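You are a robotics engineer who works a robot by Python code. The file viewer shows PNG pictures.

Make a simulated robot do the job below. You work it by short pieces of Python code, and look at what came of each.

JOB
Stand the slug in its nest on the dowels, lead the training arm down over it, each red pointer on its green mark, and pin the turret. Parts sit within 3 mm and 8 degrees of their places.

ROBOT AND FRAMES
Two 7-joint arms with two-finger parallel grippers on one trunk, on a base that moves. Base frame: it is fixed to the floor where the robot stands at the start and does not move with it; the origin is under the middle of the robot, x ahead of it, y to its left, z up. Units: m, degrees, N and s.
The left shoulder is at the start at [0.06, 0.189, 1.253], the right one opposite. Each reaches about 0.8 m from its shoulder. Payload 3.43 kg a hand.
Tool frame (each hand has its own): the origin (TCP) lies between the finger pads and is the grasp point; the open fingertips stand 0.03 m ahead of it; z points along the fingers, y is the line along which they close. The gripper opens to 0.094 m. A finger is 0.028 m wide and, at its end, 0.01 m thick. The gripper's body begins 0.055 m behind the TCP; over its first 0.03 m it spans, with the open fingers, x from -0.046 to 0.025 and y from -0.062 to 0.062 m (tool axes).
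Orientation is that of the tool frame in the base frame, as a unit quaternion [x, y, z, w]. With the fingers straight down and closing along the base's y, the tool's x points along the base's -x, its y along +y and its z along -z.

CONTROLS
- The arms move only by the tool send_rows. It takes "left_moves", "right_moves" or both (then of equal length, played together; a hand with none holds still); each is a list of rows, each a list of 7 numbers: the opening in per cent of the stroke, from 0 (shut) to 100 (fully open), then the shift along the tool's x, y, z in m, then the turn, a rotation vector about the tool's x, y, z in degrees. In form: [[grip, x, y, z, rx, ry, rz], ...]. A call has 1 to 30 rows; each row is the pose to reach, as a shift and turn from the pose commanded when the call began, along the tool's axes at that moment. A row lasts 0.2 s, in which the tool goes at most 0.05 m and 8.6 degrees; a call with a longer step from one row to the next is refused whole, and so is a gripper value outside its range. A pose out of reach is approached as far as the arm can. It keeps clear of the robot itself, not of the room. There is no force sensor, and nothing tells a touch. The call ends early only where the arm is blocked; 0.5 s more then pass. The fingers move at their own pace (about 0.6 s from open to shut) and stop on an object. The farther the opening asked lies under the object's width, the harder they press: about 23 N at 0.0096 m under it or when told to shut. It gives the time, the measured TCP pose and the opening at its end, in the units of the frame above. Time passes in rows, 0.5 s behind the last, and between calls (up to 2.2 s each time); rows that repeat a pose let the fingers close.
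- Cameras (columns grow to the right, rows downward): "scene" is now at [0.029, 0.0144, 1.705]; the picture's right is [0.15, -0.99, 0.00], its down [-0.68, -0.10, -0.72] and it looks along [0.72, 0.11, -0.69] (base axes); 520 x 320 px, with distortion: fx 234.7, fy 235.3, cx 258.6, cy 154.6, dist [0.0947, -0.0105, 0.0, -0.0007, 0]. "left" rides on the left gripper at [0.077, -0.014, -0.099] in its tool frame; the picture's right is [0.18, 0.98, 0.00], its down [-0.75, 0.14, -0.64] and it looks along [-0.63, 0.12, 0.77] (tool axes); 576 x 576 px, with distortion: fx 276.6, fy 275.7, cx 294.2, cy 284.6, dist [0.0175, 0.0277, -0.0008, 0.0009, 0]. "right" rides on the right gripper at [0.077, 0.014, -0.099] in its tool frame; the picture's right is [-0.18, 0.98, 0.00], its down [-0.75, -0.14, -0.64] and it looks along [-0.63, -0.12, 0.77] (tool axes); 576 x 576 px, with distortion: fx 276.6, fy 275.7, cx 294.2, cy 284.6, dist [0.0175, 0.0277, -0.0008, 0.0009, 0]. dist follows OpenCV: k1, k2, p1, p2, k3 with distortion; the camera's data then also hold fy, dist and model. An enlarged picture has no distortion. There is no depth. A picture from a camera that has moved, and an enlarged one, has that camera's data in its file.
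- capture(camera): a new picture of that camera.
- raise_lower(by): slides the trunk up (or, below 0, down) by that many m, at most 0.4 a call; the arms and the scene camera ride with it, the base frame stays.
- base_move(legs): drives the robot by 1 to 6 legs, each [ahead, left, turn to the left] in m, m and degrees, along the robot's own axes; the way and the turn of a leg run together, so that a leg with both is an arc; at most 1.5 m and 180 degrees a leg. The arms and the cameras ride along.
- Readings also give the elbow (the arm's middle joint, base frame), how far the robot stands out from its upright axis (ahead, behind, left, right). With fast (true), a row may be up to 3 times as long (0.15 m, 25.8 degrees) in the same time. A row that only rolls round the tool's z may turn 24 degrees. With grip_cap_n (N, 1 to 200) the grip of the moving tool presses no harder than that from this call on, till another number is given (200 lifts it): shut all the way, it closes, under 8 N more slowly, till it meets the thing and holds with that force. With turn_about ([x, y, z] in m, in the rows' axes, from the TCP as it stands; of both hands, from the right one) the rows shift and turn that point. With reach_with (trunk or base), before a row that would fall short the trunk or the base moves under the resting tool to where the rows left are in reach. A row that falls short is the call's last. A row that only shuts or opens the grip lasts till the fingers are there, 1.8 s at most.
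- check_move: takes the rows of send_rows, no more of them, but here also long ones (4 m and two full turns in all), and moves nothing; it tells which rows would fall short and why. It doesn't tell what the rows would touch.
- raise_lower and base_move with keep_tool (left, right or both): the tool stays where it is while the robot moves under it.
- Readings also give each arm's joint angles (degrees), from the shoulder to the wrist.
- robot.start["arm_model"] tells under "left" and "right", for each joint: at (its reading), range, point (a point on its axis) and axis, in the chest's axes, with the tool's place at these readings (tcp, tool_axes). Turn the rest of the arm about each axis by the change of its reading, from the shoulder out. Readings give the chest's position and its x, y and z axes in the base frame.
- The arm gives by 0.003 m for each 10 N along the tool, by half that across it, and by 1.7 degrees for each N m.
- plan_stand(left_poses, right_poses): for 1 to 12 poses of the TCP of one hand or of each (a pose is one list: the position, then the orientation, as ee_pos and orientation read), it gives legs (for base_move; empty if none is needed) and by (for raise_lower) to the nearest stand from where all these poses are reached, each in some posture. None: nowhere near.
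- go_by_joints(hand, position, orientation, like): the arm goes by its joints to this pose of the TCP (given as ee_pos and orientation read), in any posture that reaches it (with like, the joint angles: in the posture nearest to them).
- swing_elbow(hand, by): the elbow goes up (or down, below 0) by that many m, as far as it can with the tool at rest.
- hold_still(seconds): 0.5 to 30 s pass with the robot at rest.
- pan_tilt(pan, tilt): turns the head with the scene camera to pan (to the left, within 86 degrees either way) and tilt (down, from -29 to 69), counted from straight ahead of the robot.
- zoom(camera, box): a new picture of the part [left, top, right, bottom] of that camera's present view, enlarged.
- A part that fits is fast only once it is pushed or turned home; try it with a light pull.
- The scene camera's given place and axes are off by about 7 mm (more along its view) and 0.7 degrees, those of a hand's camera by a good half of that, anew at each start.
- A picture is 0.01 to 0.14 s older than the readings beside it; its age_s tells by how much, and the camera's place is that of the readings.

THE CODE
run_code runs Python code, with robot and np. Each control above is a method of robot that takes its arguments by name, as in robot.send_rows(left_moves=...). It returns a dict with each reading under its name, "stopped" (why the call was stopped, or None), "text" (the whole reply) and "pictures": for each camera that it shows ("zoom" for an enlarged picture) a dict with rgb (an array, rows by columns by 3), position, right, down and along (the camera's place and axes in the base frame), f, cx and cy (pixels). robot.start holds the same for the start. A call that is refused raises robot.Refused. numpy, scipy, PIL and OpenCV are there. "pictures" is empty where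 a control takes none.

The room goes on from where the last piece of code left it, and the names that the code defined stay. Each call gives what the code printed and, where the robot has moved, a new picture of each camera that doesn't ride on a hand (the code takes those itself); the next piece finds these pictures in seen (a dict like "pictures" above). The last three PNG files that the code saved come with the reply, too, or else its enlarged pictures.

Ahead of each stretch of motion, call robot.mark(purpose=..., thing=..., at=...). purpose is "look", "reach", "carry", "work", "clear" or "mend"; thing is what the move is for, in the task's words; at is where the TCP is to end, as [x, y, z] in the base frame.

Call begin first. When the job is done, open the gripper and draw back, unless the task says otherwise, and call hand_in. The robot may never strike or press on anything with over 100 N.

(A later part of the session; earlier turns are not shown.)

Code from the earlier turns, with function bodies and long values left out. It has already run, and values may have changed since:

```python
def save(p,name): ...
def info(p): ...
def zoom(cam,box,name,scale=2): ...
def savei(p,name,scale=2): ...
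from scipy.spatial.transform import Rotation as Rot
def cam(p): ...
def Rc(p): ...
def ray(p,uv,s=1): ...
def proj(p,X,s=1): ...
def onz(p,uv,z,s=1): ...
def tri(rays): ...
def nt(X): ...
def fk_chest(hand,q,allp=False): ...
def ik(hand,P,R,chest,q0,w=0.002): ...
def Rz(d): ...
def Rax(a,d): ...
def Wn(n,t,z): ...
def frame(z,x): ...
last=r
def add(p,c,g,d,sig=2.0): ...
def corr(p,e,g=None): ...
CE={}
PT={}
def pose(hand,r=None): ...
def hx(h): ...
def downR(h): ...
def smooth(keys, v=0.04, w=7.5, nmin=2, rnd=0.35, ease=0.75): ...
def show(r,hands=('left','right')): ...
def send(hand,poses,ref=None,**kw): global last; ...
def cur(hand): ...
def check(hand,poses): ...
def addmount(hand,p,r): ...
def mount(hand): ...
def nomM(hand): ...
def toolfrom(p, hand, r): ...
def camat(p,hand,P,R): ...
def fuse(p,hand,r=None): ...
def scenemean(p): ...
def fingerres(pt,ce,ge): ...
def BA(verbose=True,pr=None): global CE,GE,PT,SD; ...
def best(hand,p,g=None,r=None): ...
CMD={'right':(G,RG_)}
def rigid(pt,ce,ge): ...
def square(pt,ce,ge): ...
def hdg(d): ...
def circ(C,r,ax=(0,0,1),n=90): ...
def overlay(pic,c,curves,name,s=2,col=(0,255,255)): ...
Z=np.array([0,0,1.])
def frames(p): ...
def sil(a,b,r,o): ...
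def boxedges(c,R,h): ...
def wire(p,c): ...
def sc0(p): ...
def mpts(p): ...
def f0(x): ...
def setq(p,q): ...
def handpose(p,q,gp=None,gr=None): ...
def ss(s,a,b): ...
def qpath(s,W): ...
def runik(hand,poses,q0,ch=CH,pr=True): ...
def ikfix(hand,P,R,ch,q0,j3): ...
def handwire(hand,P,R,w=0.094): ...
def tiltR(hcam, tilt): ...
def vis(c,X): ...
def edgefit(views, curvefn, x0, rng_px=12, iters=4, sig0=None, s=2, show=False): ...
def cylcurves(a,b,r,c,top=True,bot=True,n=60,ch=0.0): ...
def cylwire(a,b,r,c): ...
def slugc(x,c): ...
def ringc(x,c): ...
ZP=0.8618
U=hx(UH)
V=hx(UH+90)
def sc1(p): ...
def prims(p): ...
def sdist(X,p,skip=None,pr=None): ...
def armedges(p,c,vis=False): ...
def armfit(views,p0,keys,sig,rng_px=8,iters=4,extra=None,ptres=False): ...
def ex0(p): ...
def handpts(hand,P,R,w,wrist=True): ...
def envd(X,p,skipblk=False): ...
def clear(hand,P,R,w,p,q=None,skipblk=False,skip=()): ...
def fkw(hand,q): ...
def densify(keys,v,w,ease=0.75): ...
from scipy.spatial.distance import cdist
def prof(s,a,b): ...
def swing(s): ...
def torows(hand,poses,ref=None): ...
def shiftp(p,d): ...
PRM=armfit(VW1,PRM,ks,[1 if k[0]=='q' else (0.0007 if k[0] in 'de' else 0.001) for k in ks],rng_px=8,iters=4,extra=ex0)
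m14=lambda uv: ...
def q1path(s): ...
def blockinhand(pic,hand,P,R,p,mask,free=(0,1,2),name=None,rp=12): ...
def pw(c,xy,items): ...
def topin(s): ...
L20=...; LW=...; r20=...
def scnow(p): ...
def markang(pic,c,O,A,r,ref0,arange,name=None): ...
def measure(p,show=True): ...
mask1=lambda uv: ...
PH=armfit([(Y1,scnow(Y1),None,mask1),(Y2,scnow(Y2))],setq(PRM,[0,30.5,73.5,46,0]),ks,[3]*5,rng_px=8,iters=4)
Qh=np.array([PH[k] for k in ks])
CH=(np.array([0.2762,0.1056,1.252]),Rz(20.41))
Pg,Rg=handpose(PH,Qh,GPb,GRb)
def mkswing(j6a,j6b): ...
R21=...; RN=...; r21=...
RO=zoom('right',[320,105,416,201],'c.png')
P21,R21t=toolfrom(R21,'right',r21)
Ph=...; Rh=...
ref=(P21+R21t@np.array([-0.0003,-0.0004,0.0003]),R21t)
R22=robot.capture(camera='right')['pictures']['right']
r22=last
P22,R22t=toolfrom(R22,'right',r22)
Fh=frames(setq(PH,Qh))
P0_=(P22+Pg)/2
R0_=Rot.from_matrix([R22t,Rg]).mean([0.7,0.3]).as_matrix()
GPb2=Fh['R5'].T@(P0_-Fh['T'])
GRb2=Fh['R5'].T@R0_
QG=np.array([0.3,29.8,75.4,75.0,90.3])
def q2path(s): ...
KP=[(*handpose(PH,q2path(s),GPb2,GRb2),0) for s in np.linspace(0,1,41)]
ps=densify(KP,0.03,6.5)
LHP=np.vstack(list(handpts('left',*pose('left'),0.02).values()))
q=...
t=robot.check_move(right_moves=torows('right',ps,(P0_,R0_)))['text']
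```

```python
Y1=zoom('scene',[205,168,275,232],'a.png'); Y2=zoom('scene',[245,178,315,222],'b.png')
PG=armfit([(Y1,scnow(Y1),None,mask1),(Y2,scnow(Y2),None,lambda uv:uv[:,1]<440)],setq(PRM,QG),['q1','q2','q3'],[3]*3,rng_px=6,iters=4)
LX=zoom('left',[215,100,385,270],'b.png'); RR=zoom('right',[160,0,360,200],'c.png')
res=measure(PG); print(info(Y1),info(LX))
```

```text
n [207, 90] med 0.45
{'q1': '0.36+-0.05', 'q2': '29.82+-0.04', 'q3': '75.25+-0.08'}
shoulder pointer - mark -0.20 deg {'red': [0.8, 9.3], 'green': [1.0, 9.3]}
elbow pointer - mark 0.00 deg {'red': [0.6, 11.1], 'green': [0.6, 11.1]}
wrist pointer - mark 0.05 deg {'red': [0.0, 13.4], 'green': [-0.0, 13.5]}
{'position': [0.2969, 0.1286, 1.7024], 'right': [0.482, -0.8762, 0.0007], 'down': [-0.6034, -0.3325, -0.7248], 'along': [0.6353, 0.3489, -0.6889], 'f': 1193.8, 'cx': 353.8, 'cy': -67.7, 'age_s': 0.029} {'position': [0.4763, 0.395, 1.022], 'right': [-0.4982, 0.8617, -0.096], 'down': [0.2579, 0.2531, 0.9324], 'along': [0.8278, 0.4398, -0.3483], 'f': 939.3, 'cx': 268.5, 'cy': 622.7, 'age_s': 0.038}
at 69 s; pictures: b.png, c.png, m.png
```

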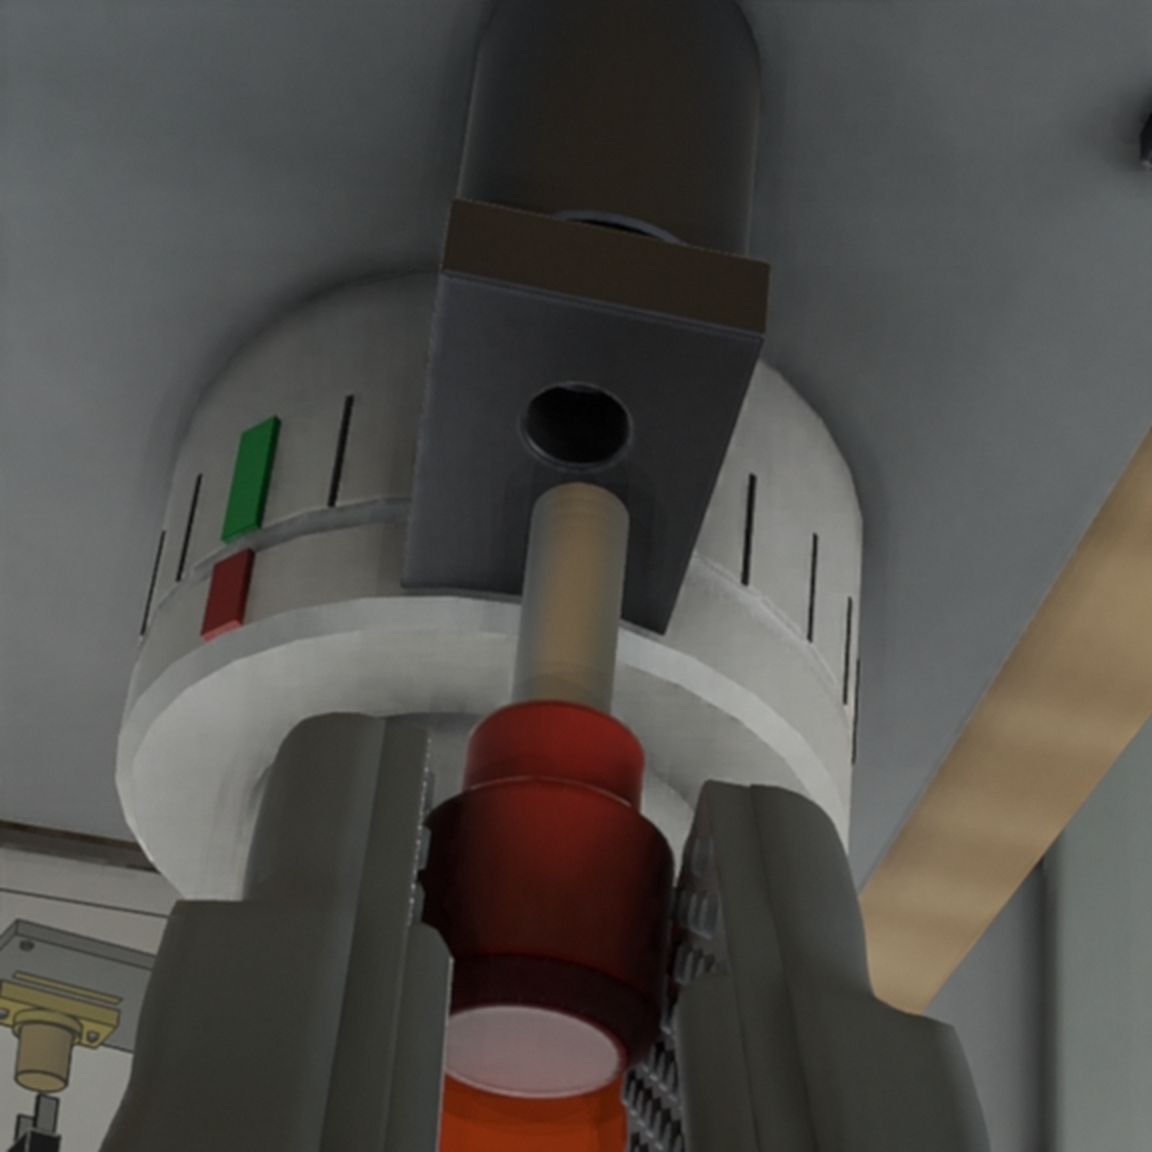

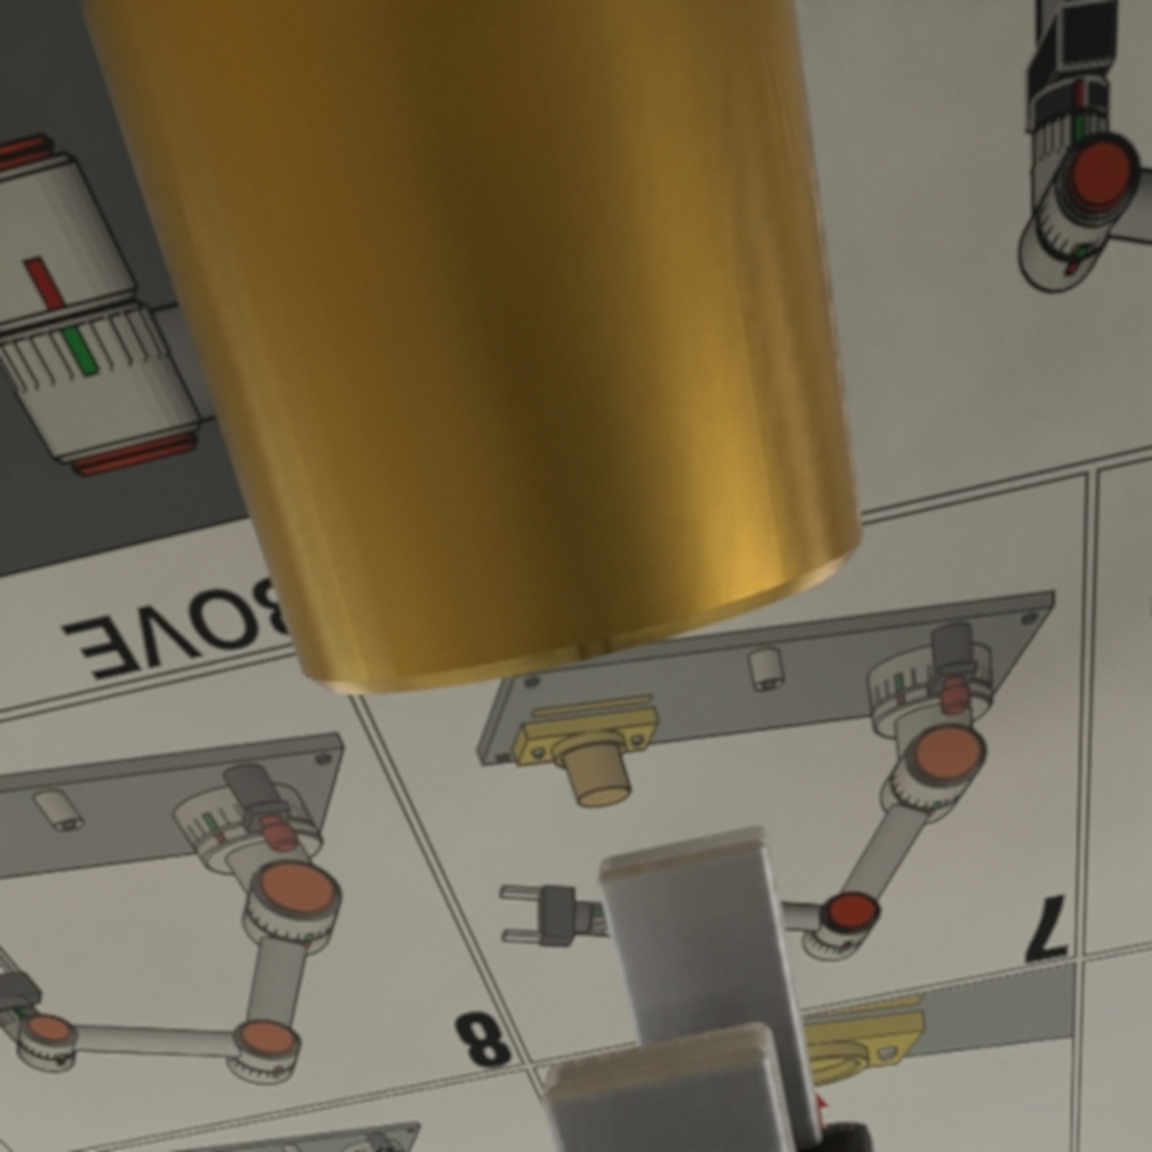

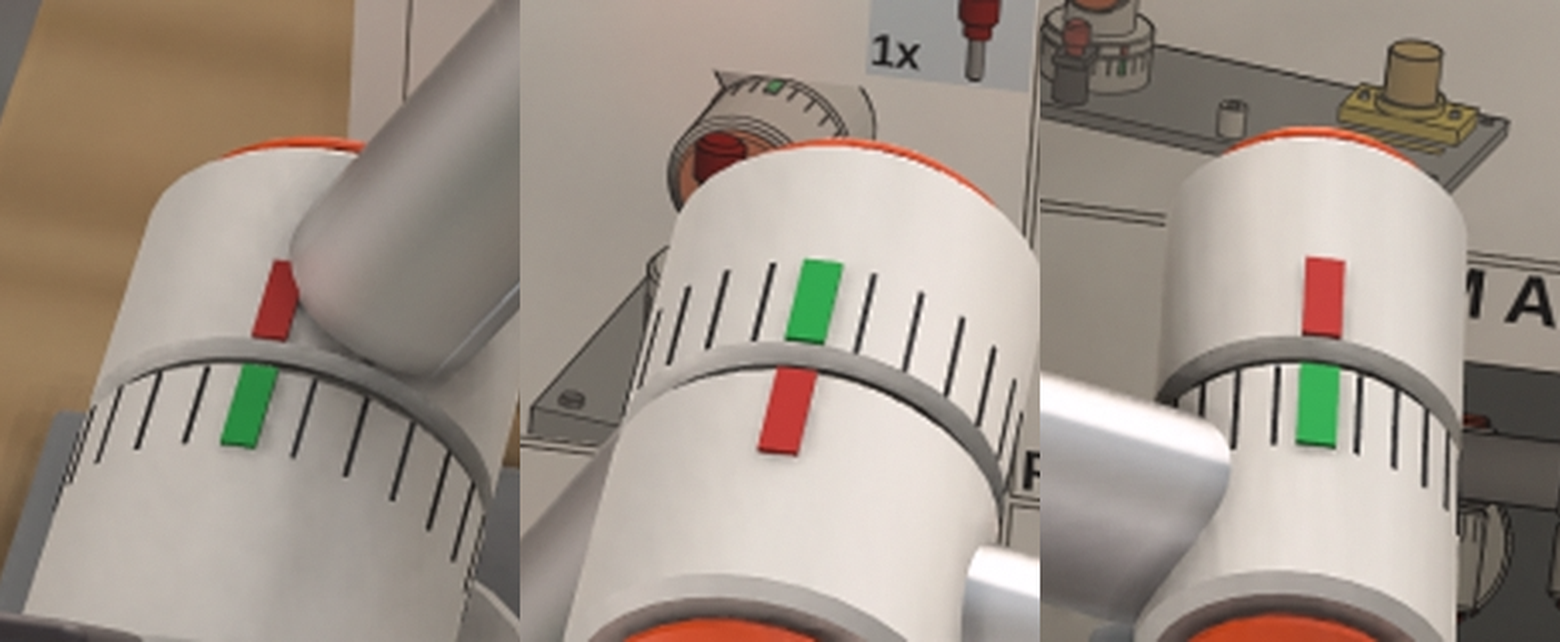

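```python
PL,RL_=toolfrom(LX,'left',last); cX=corr(camat(LX,'left',PL,RL_),CE['left'])
P20,R20=toolfrom(L20,'left',r20); cW=corr(camat(LW,'left',P20,R20),CE['left']); print(PL,P20)
zl=PT['lug0'][2]; zp=PT['post'][2]
def holec(x,c):
    X=circ(np.r_[x[:2],zl],x[2],n=48); return X,np.cross(Z,X-np.r_[x[:2],zl]),np.ones(48,bool)
h0=onz(cX,(577,425),zl,2); xh=edgefit([(LX,cX)],holec,[h0[0],h0[1],0.0045],rng_px=3,iters=3); print('hole',xh)
def postc(x,c):
    ss_=sil(np.r_[x[:2],ZP+0.003],np.r_[x[:2],zp-0.006],x[2],np.array(c['position'])); tt=np.linspace(0.1,0.9,20)
    return np.vstack([a+np.outer(tt,b-a) for a,b in ss_]),np.tile(Z,(40,1)),np.ones(40,bool)
xp=edgefit([(LX,cX)],lambda x,c:postc(np.r_[xh[:2]+U[:2]*x[0],x[1]],c),[0,0.013],rng_px=6); print('post - hole along u, radius',xp*1000)
# pin axis: two planes (front view, side view)
cO=corr(camat(RO,'right',P21,R21t),CE['right'])
def plane(c,a,b): o,r1=ray(c,a,2); _,r2=ray(c,b,2); n=np.cross(r1,r2); return o,n/np.linalg.norm(n)
oh,rh=ray(cO,(534,492),2); hole=np.r_[xh[:2],zl]; dO=(hole-oh)-rh*((hole-oh)@rh); print('side cam offset',dO*1000)
def shank(x,c):
    a=hole+U*x[0]+V*x[1]+Z*0.014; b=hole+U*x[2]+V*x[3]+Z*0.029
    if c is cO2: a=a-SH;b=b-SH
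    ss_=sil(a,b,x[4],np.array(c['position'])); tt=np.linspace(0.1,0.9,20)
    return np.vstack([p+np.outer(tt,q-p) for p,q in ss_]),np.tile(Z,(40,1)),np.ones(40,bool)
cO2=dict(cO); cO2['position']=cO['position']+dO
SH=onz(cW,(587,424),zl,2)-h0; SH=SH-(P20-PL); print('hand moved since side view (mm)',SH*1000,SH@U*1000,SH@V*1000)
xs_=edgefit([(LX,cX),(RO,cO2)],shank,[0,0,0,0,0.0037],rng_px=7); print('pin low u,v / high u,v / r',xs_*1000)
lo=hole+U*xs_[0]+V*xs_[1]+Z*0.014; hi=hole+U*xs_[2]+V*xs_[3]+Z*0.029; d=(hi-lo)/0.015
overlay(LX,cX,cylwire(lo-d*0.004,lo+d*0.019,xs_[4],cX)+[circ(hole,xh[2])]+cylwire(np.r_[xh[:2]+U[:2]*xp[0],ZP],np.r_[xh[:2]+U[:2]*xp[0],zp],xp[1],cX),'a.png')
overlay(RO,cO2,cylwire(lo-SH-d*0.004,lo-SH+d*0.019,xs_[4],cO2)+[circ(hole,xh[2])]+cylwire(np.r_[xh[:2],ZP],np.r_[xh[:2],zp],xp[1],cO2),'b.png')
```

```text
[0.5794 0.4506 0.9748] [0.5795 0.4484 0.9746]
n 48 med 0.24
hole [0.5921 0.454  0.0044]
n 38 med 0.23
post - hole along u, radius [ 0.07   12.9703]
side cam offset [ 1.8407  0.9596 -0.5983]
hand moved since side view (mm) [-0.7898  0.736   0.1386] -0.9695461637095175 -0.47485256021454786
n 60 med 0.15
pin low u,v / high u,v / r [-0.4738  0.602  -0.7166  0.3376  3.3659]
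at 69 s; pictures: a.png, b.png
```

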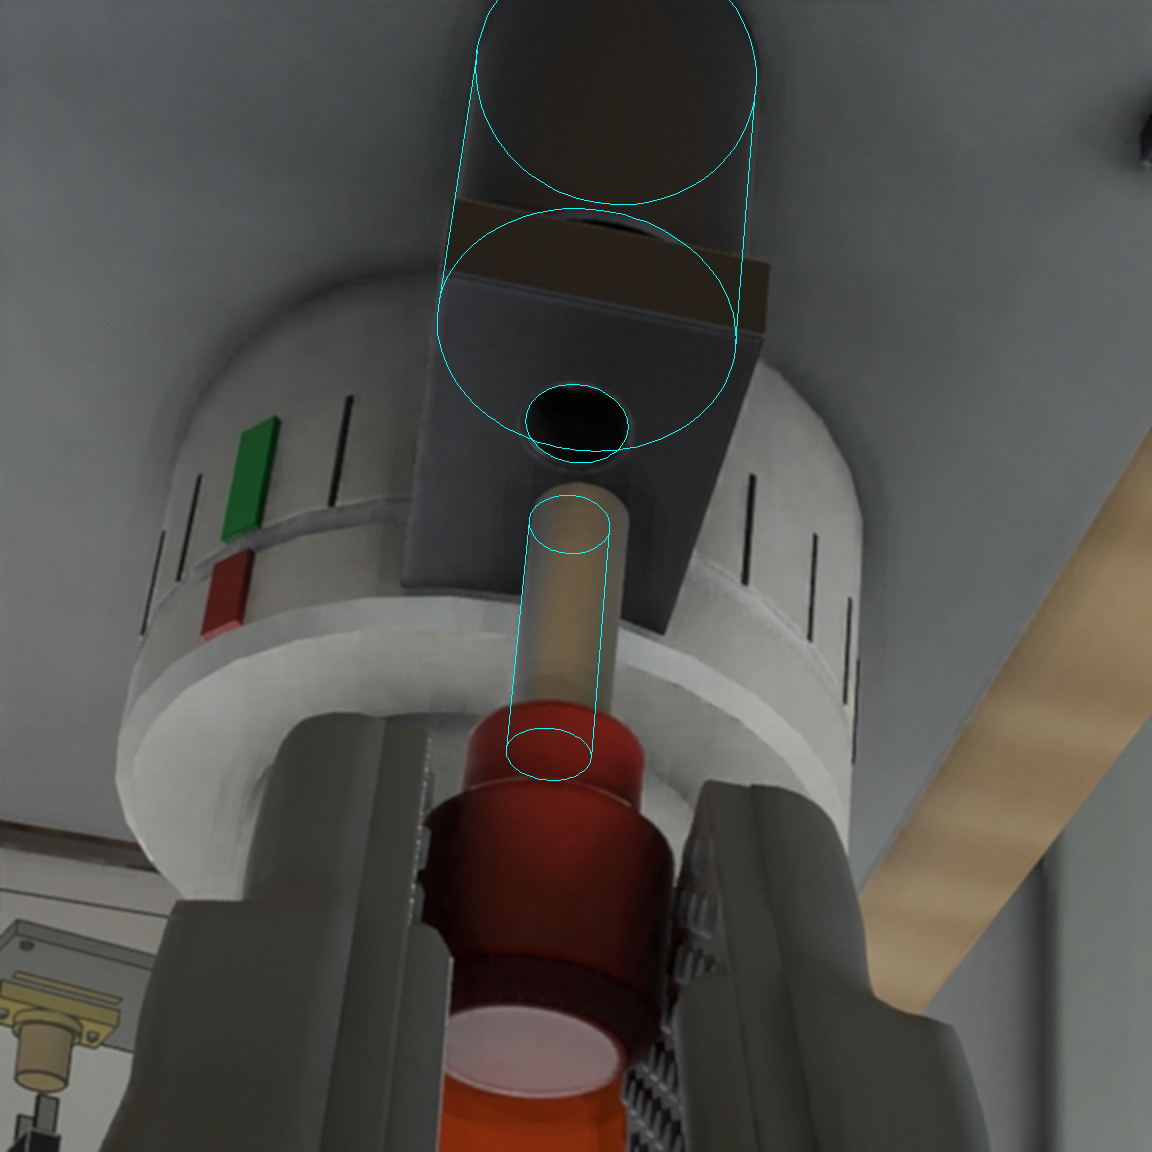

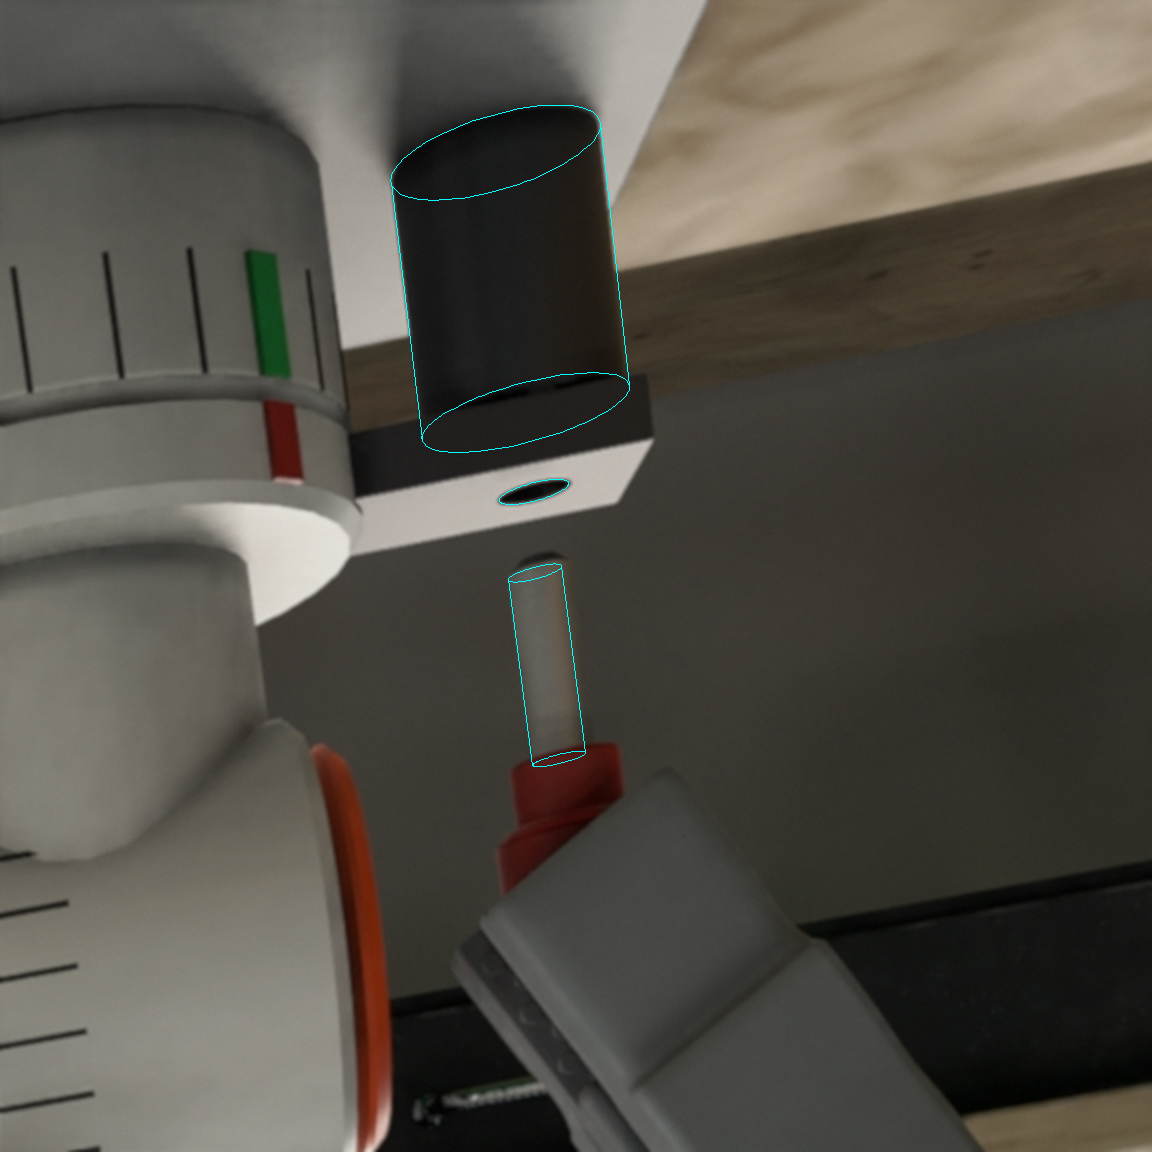

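```python
import inspect
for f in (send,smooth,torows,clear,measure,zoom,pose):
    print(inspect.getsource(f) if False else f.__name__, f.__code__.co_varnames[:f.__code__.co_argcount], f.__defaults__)
print(CMD['right'][0], nt(CMD['right'][0])); print(np.round(CMD['right'][1] if isinstance(CMD['right'][1],np.ndarray) else CMD['right'][1].as_matrix(),3))
print(CMD['left'][0], nt(CMD['left'][0])); print(np.round(CMD['left'][1] if isinstance(CMD['left'][1],np.ndarray) else CMD['left'][1].as_matrix(),3))
print(type(CMD['right'][1]))
print({k:v for k,v in last.items() if k not in('pictures','text')})
from PIL import Image
s=robot.capture(camera='scene')['pictures']['scene']; Image.fromarray(s['rgb']).resize((1040,640),Image.LANCZOS).save('s.png')
r=robot.capture(camera='right')['pictures']['right']; Image.fromarray(r['rgb']).save('r.png')
l=robot.capture(camera='left')['pictures']['left']; Image.fromarray(l['rgb']).save('l.png')
```

```text
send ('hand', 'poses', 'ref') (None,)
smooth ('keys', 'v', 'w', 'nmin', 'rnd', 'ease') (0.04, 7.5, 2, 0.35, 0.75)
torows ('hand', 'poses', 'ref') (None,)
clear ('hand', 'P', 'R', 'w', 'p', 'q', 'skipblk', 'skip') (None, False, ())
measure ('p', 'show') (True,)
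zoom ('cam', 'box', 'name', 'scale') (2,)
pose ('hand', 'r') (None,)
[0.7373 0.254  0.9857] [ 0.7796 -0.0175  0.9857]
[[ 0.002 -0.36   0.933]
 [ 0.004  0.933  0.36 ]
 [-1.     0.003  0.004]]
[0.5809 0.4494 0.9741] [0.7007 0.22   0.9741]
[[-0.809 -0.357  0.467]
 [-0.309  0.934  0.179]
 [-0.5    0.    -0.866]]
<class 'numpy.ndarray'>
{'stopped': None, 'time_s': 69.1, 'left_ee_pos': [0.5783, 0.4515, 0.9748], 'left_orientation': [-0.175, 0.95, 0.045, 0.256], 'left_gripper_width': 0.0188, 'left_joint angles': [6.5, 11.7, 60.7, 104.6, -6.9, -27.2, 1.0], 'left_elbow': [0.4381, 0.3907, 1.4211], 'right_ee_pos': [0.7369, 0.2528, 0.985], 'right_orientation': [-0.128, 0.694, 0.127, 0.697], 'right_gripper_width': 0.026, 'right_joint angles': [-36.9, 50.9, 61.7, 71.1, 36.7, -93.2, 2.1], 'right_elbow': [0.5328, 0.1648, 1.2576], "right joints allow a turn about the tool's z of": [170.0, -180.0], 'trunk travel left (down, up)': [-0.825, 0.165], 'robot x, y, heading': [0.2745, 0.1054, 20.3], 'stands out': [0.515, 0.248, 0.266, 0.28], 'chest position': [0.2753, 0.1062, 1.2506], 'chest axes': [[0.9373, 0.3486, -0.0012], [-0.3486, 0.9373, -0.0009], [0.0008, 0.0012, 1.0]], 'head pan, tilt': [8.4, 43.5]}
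at 69 s; pictures: s.png, r.png, l.png
```

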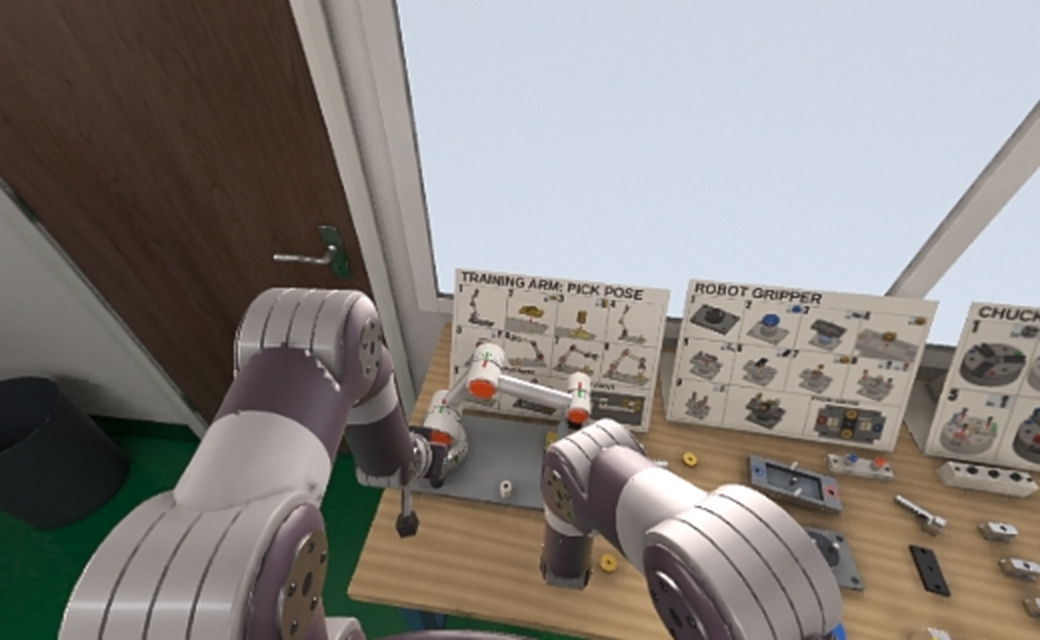

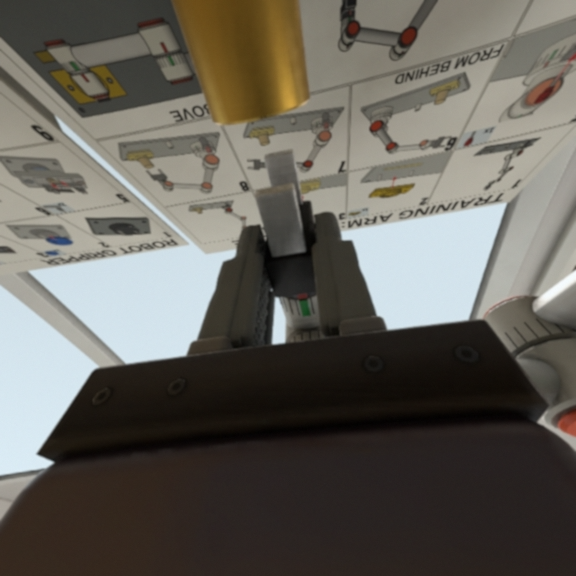

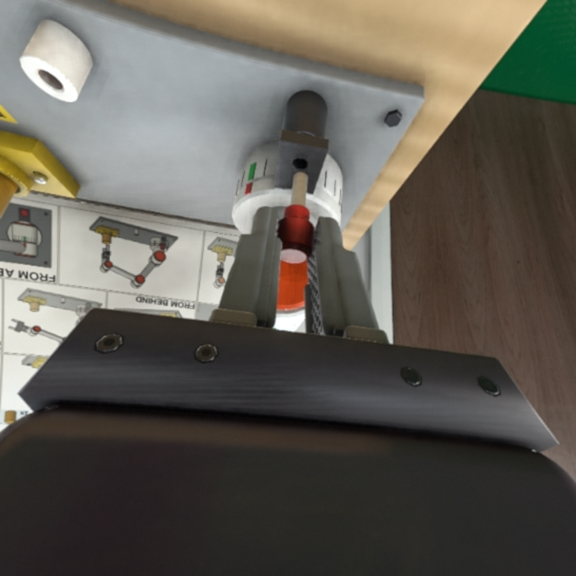

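```python
P0,R0=CMD['right']
tz=R0[:,2]
g0=55
keysR=[(P0,R0,g0),(P0-0.04*tz+0.002*Z,R0,g0),(P0-0.10*tz+0.05*Z-0.02*np.cross(Z,tz),R0,70)]
try:
    path=smooth(keysR,v=0.03)
except Exception as e:
    print('err',e)
for p in path: print(np.round(nt(p[0]),4),p[2])
rowsR=[(P0,R0,g0)]+path
print(robot.check_move(right_moves=torows('right',rowsR,(P0,R0)))['text'])
for p in path:
    print(clear('right',p[0],p[1],0.094*p[2]/100,PG))
```

```text
[ 0.7721 -0.0176  0.9861] 55.0
[ 0.7498 -0.018   0.9873] 55.0
[ 0.7248 -0.0232  0.9994] 58.71978294460038
[ 0.7023 -0.0311  1.0174] 64.36412049643994
[ 0.6855 -0.0369  1.0309] 68.59314463617986
[ 0.6799 -0.0389  1.0354] 70.0
right hand would fall short: row 7 (row 7: the arm would meet the robot's body; short by 0.007 m and 0.0 degrees; the last pose is in reach with the trunk moved by 0.1 m; with reach_with the robot looks for a place from which the rows are in reach)
['fing-R 13', 'cam-plate 15']
['fing-blk 14', 'cam-plate 16']
['cam-plate 28', 'fing-blk 33']
['fing-cW 31', 'cam-plate 46']
['fing-cW 41', 'cam-plate 60']
['fing-cW 46', 'cam-plate 64']
at 69 s; pictures: scene
```

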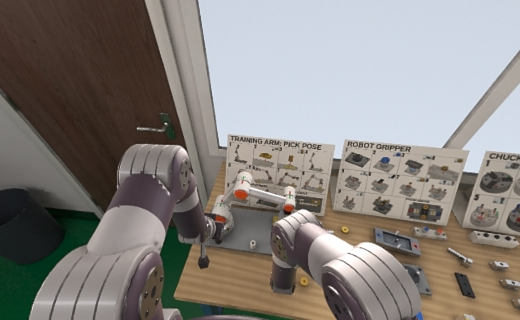

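```python
lf=np.cross(Z,tz)
for back,up,right in [(0.085,0.03,0.04),(0.08,0.03,0.06),(0.08,0.02,0.03)]:
    keysR=[(P0,R0,g0),(P0-0.045*tz+0.002*Z,R0,g0),(P0-back*tz+up*Z-right*lf,R0,70)]
    path=smooth(keysR,v=0.03)
    rowsR=[(P0,R0,g0)]+path
    print(back,up,right,robot.check_move(right_moves=torows('right',rowsR,(P0,R0)))['text'])
    for p in path:
        print('  ',np.round(nt(p[0]),4),clear('right',p[0],p[1],0.094*p[2]/100,PG))
```

```text
0.085 0.03 0.04 every row is in reach
   [ 0.7728 -0.0176  0.986 ] ['fing-R 12', 'cam-plate 15']
   [ 0.7526 -0.0179  0.9868] ['fing-blk 13', 'cam-plate 16']
   [ 0.7292 -0.0244  0.9919] ['cam-plate 21', 'fing-blk 28']
   [ 0.712  -0.0413  1.0035] ['fing-W 31', 'cam-plate 33']
   [ 0.6994 -0.0544  1.0125] ['fing-cW 33', 'cam-plate 41']
   [ 0.6952 -0.0587  1.0154] ['fing-cW 35', 'cam-plate 44']
0.08 0.03 0.06 every row is in reach
   [ 0.7721 -0.0176  0.986 ] ['fing-R 13', 'cam-plate 15']
   [ 0.7496 -0.0179  0.987 ] ['fing-blk 14', 'cam-plate 16']
   [ 0.7278 -0.0302  0.9931] ['cam-plate 22', 'fing-blk 29']
   [ 0.7141 -0.0544  1.0043] ['fing-W 29', 'cam-plate 33']
   [ 0.7038 -0.0726  1.0127] ['fing-cW 31', 'cam-plate 42']
   [ 0.7004 -0.0786  1.0154] ['fing-cW 33', 'cam-plate 44']
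0.08 0.02 0.03 every row is in reach
   [ 0.7737 -0.0176  0.986 ] ['fing-R 12', 'cam-plate 15']
   [ 0.756  -0.0179  0.9867] ['fing-blk 13', 'cam-plate 16']
   [ 0.7339 -0.0213  0.9893] ['cam-plate 18', 'fing-blk 25']
   [ 0.7165 -0.0341  0.9969] ['cam-plate 26', 'fing-W 35']
   [ 0.7041 -0.045   1.0033] ['cam-plate 32', 'fing-cW 36']
   [ 0.7    -0.0486  1.0054] ['cam-plate 34', 'fing-cW 37']
at 69 s; pictures: scene
```

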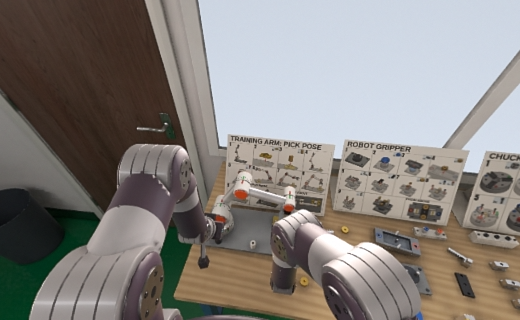

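```python
back,up,right=0.085,0.03,0.04
Pend=P0-back*tz+up*Z-right*lf
keysR=[(P0,R0,g0),(P0-0.045*tz+0.002*Z,R0,g0),(Pend,R0,70)]
rowsR=[(P0,R0,g0)]+smooth(keysR,v=0.03)
robot.mark(purpose='clear',thing='training arm',at=[float(x) for x in Pend])
res=send('right',rowsR,ref=(P0,R0))
r=robot.capture(camera='right')['pictures']['right']; Image.fromarray(r['rgb']).save('r.png')
zl_=zoom('left',[215,100,385,270],'zl.png')
print(last['time_s'],last['stopped'],last['right_gripper_width'],last['left_ee_pos'])
```

```text
t 72.4 stopped None chest [0.2754, 0.106, 1.2506]
right [0.6721, 0.1858, 1.0147] [ 0.6948 -0.0589  1.0147] [-0.129, 0.693, 0.127, 0.698] w 0.0657 [-42.6, 39.0, 73.1, 86.0, 43.9, -103.6, 12.3]
rows 7 err mm [-0.2 -0.3 -0.7] deg [-0.31 -0.29 -0.23]
["right joints allow a turn about the tool's z of: [160.0, -190.0]"]
72.4 None 0.0657 [0.5785, 0.4516, 0.9747]
at 72 s; pictures: scene, r.png, zl.png
```

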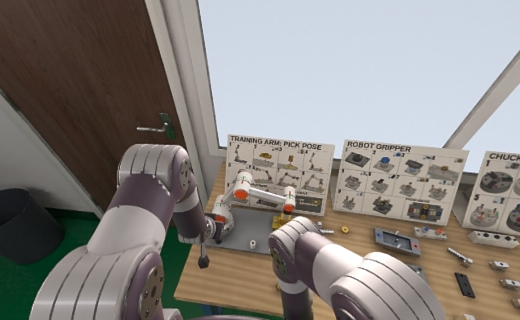

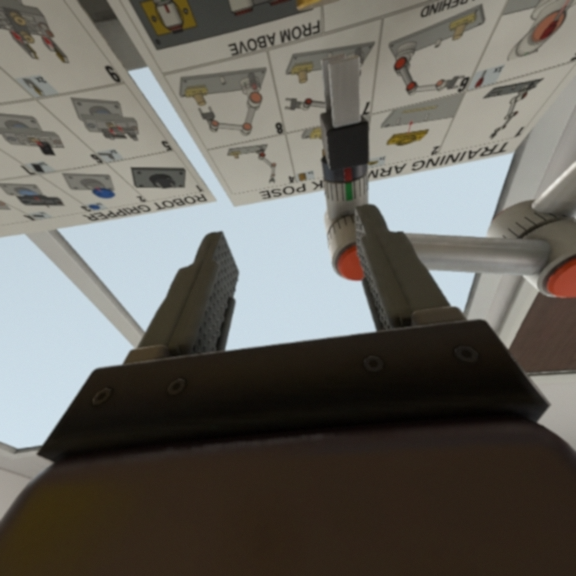

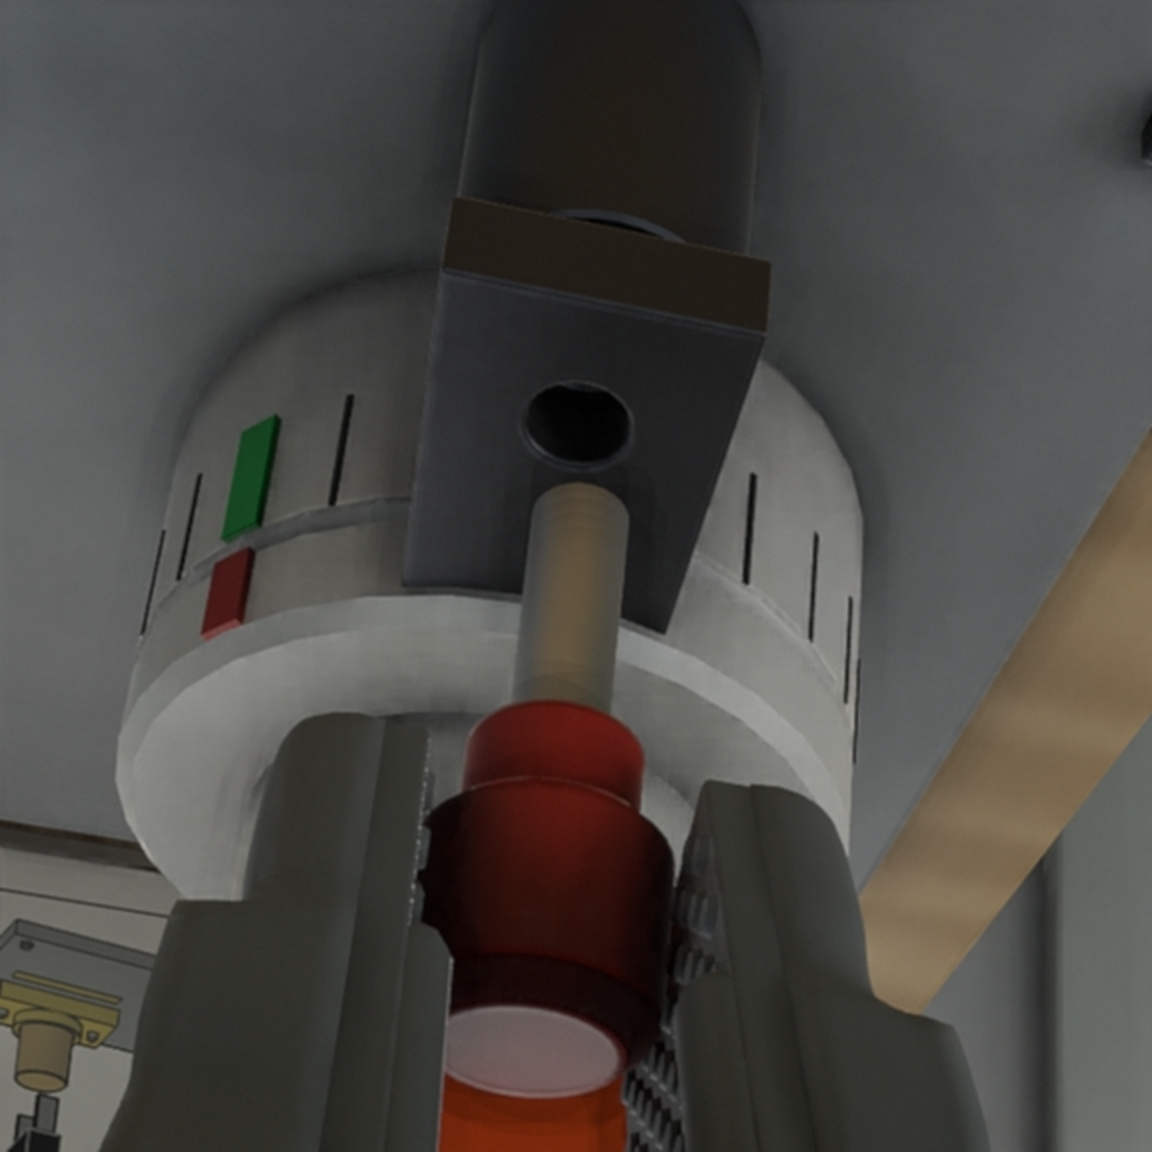

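```python
print(measure(PG))
zr=zoom('right',[300,120,400,220],'zr.png',scale=1)
print(zl_.keys() if isinstance(zl_,dict) else type(zl_))
print('hole',hole,nt(hole),zl)
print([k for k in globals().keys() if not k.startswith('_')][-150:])
```

```text
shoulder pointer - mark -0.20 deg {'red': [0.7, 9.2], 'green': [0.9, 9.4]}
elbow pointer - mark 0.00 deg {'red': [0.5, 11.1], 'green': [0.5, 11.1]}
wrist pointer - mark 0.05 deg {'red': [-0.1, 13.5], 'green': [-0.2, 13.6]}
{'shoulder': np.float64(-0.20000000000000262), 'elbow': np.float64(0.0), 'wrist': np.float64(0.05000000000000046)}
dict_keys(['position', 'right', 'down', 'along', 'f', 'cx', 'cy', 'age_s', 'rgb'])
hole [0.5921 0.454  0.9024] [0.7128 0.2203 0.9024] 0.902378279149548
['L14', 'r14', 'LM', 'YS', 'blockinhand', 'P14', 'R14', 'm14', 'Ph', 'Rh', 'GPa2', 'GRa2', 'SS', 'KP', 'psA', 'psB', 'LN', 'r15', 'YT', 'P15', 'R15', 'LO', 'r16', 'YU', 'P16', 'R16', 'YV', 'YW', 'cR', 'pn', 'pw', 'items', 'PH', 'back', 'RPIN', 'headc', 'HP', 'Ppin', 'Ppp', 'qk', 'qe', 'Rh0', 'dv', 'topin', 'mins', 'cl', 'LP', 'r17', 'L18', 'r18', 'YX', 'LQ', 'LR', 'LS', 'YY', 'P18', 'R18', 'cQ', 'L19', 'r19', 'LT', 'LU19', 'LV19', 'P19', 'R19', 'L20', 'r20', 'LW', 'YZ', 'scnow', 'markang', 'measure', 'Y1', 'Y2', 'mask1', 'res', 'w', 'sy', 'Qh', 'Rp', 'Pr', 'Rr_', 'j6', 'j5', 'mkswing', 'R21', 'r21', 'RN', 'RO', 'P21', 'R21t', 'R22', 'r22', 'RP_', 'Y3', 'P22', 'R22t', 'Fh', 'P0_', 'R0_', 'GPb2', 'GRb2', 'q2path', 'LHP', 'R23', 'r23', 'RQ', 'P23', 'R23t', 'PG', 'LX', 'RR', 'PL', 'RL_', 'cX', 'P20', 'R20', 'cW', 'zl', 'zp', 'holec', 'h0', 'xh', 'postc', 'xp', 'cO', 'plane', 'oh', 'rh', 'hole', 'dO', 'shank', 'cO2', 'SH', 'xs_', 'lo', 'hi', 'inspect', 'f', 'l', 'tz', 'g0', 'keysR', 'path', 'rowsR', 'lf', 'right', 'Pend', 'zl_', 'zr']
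at 72 s; pictures: m.png, zr.png
```

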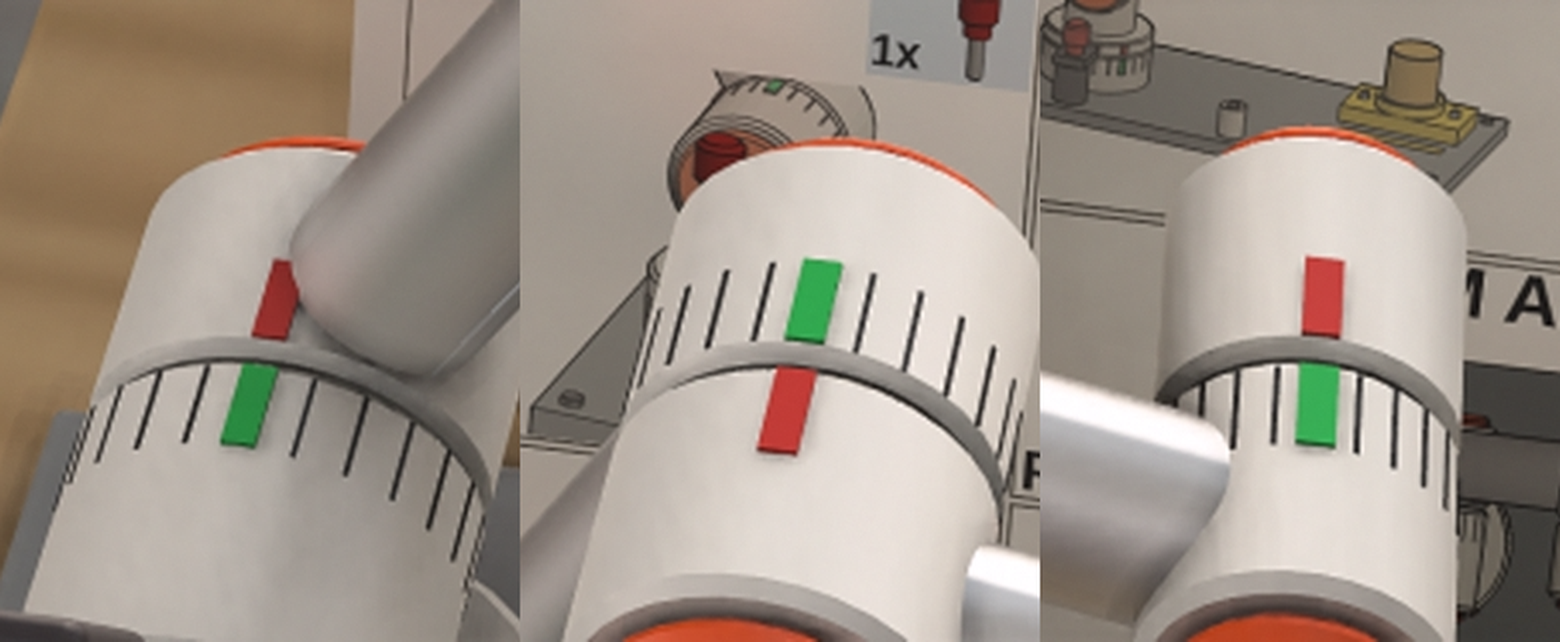

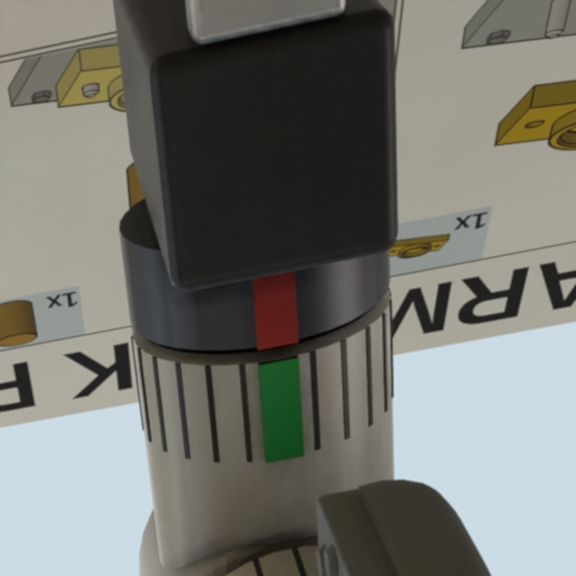

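```python
Pl0,Rl0=CMD['left']
Pm=Pl0+0.0010*U-0.0001*V-0.0075*Z
Pfin=Pl0+0.0010*U-0.034*Z
robot.mark(purpose='carry',thing='pin',at=[float(x) for x in Pfin])
res=send('left',[(Pl0+0.0010*U-0.004*Z,Rl0,0),(Pm,Rl0,0)],ref=(Pl0,Rl0))
z1=zoom('left',[255,130,345,220],'zl.png')
print(last['left_gripper_width'])
```

```text
t 73.6 stopped None chest [0.2755, 0.106, 1.2506]
left [0.5807, 0.4479, 0.9667] [0.7    0.2186 0.9667] [-0.175, 0.95, 0.045, 0.256] w 0.0188 [5.8, 13.2, 61.3, 103.4, -5.9, -28.0, 0.7]
rows 2 err mm [-0.4 -0.6  0.1] deg [-0.18 -0.2  -0.11]
["left joints allow a turn about the tool's z of: [170.0, -170.0]"]
0.0188
at 74 s; pictures: scene, zl.png
```

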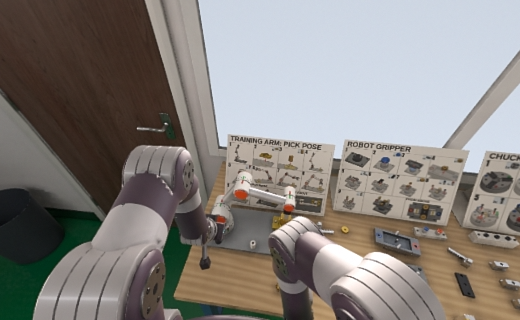

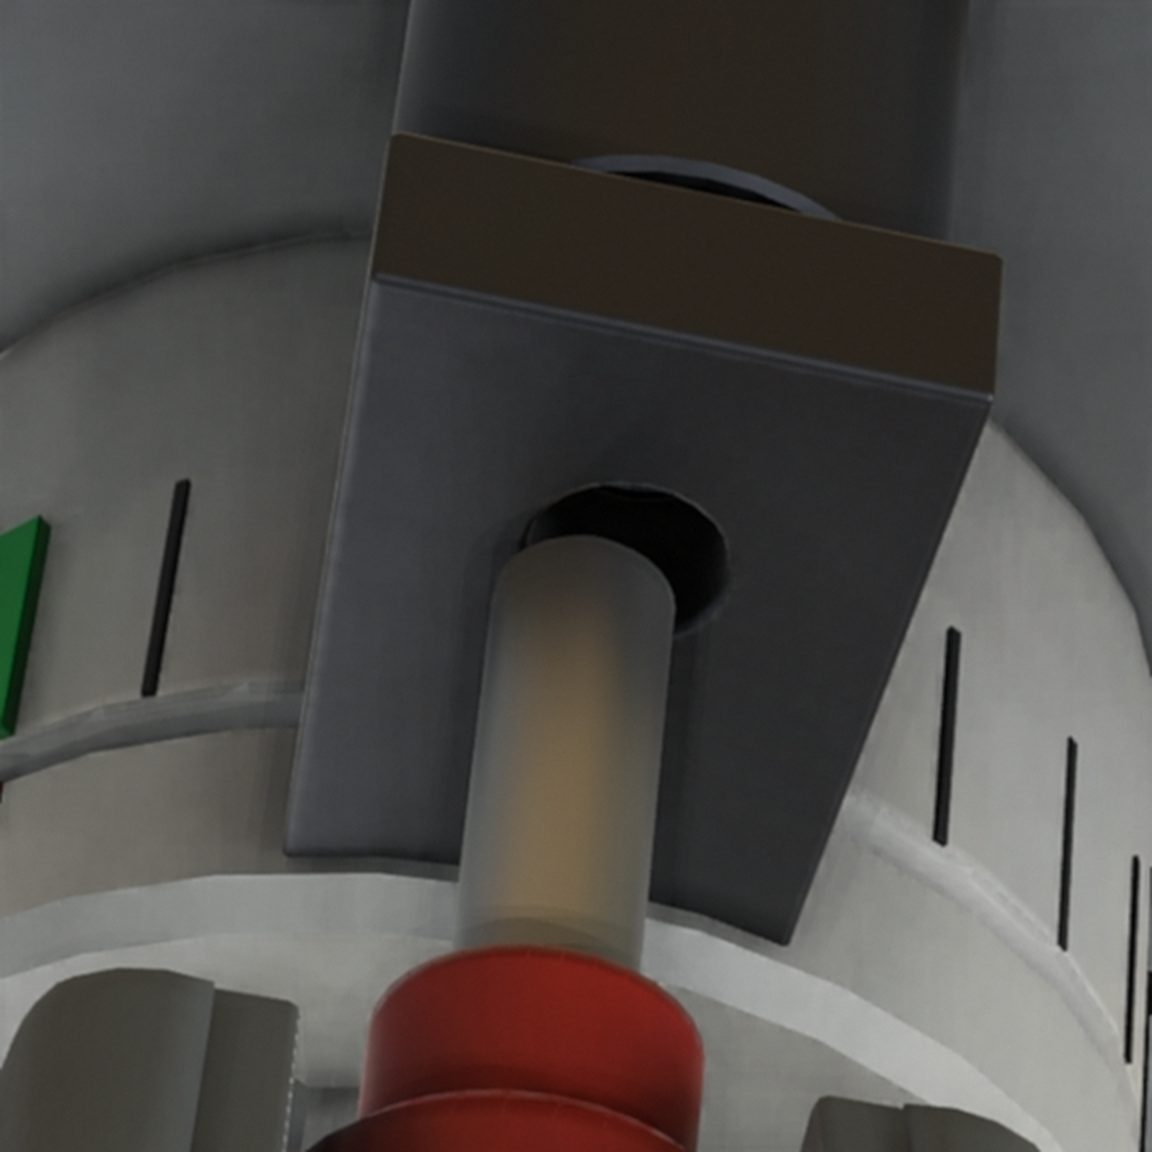

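```python
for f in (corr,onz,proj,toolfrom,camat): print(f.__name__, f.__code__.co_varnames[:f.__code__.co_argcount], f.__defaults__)
c1=corr(zl_,CE['left']); c2=corr(z1,CE['left'])
print(c1['position'],c2['position'], nt(np.array(c2['position']))-nt(np.array(c1['position'])), zl_['rgb'].shape)
A=np.array([(441,270),(767,335),(667,631),(403,585),(578,425)],float)/2
B=np.array([(375,278),(992,398),(788,944),(285,853),(627,560)],float)/2
def ray(c,u,v):
    d=np.array(c['along'])+(u-c['cx'])/c['f']*np.array(c['right'])+(v-c['cy'])/c['f']*np.array(c['down']); return d
def onzz(c,u,v,z):
    d=ray(c,u,v); p=np.array(c['position']); return p+d*(z-p[2])/d[2]
def prj(c,X,dp=0):
    Y=X-np.array(c['position'])-dp
    return np.array([Y@np.array(c['right']),Y@np.array(c['down'])])/(Y@np.array(c['along']))*c['f']+[c['cx'],c['cy']]
X1=np.array([onzz(c1,*a,zl) for a in A])
from scipy.optimize import least_squares
s=least_squares(lambda d:np.concatenate([prj(c2,X,d)-b for X,b in zip(X1,B)]),np.zeros(3),x_scale=1e-3)
mv=np.array(c2['position'])+s.x-np.array(c1['position'])
print('resid',np.round(s.fun,1)); print('camera moved (U,V,Z) mm',1e3*np.array([mv@U,mv@V,mv[2]]))
print('lug size',[np.linalg.norm(X1[i]-X1[(i+1)%4]) for i in range(4)])
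print('pose by camera: ',toolfrom(robot.capture(camera='left')['pictures']['left'],'left',last)[0], PL)
```

```text
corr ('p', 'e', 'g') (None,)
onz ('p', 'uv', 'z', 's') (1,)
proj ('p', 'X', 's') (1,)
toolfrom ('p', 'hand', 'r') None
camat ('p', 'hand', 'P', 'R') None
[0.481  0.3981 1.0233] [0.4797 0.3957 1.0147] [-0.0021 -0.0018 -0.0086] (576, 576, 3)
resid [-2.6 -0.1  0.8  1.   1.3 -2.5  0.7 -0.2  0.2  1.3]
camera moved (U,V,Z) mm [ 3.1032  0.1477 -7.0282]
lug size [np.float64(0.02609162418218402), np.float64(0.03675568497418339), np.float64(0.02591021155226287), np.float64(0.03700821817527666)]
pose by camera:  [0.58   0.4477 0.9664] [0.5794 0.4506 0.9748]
at 74 s; pictures: none, as the robot has not moved
```

```python
Pl1,Rl1=CMD['left']
Pa=Pl1-0.0016*U-0.0002*V
res=send('left',[(Pa,Rl1,0),(Pa-0.002*Z,Rl1,0),(Pa-0.0055*Z,Rl1,0)],ref=(Pl1,Rl1))
z2=zoom('left',[255,130,345,220],'zl.png')
print(last['left_gripper_width'])
```

```text
t 74.7 stopped None chest [0.2754, 0.1061, 1.2505]
left [0.5789, 0.4484, 0.9608] [0.6985 0.2197 0.9608] [-0.176, 0.95, 0.045, 0.255] w 0.0188 [6.2, 14.2, 61.6, 102.6, -6.2, -28.5, 0.6]
rows 3 err mm [-1.2 -2.5 -7.8] deg [-0.23 -0.09  0.  ]
["left joints allow a turn about the tool's z of: [170.0, -170.0]"]
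0.0188
at 75 s; pictures: scene, zl.png
```

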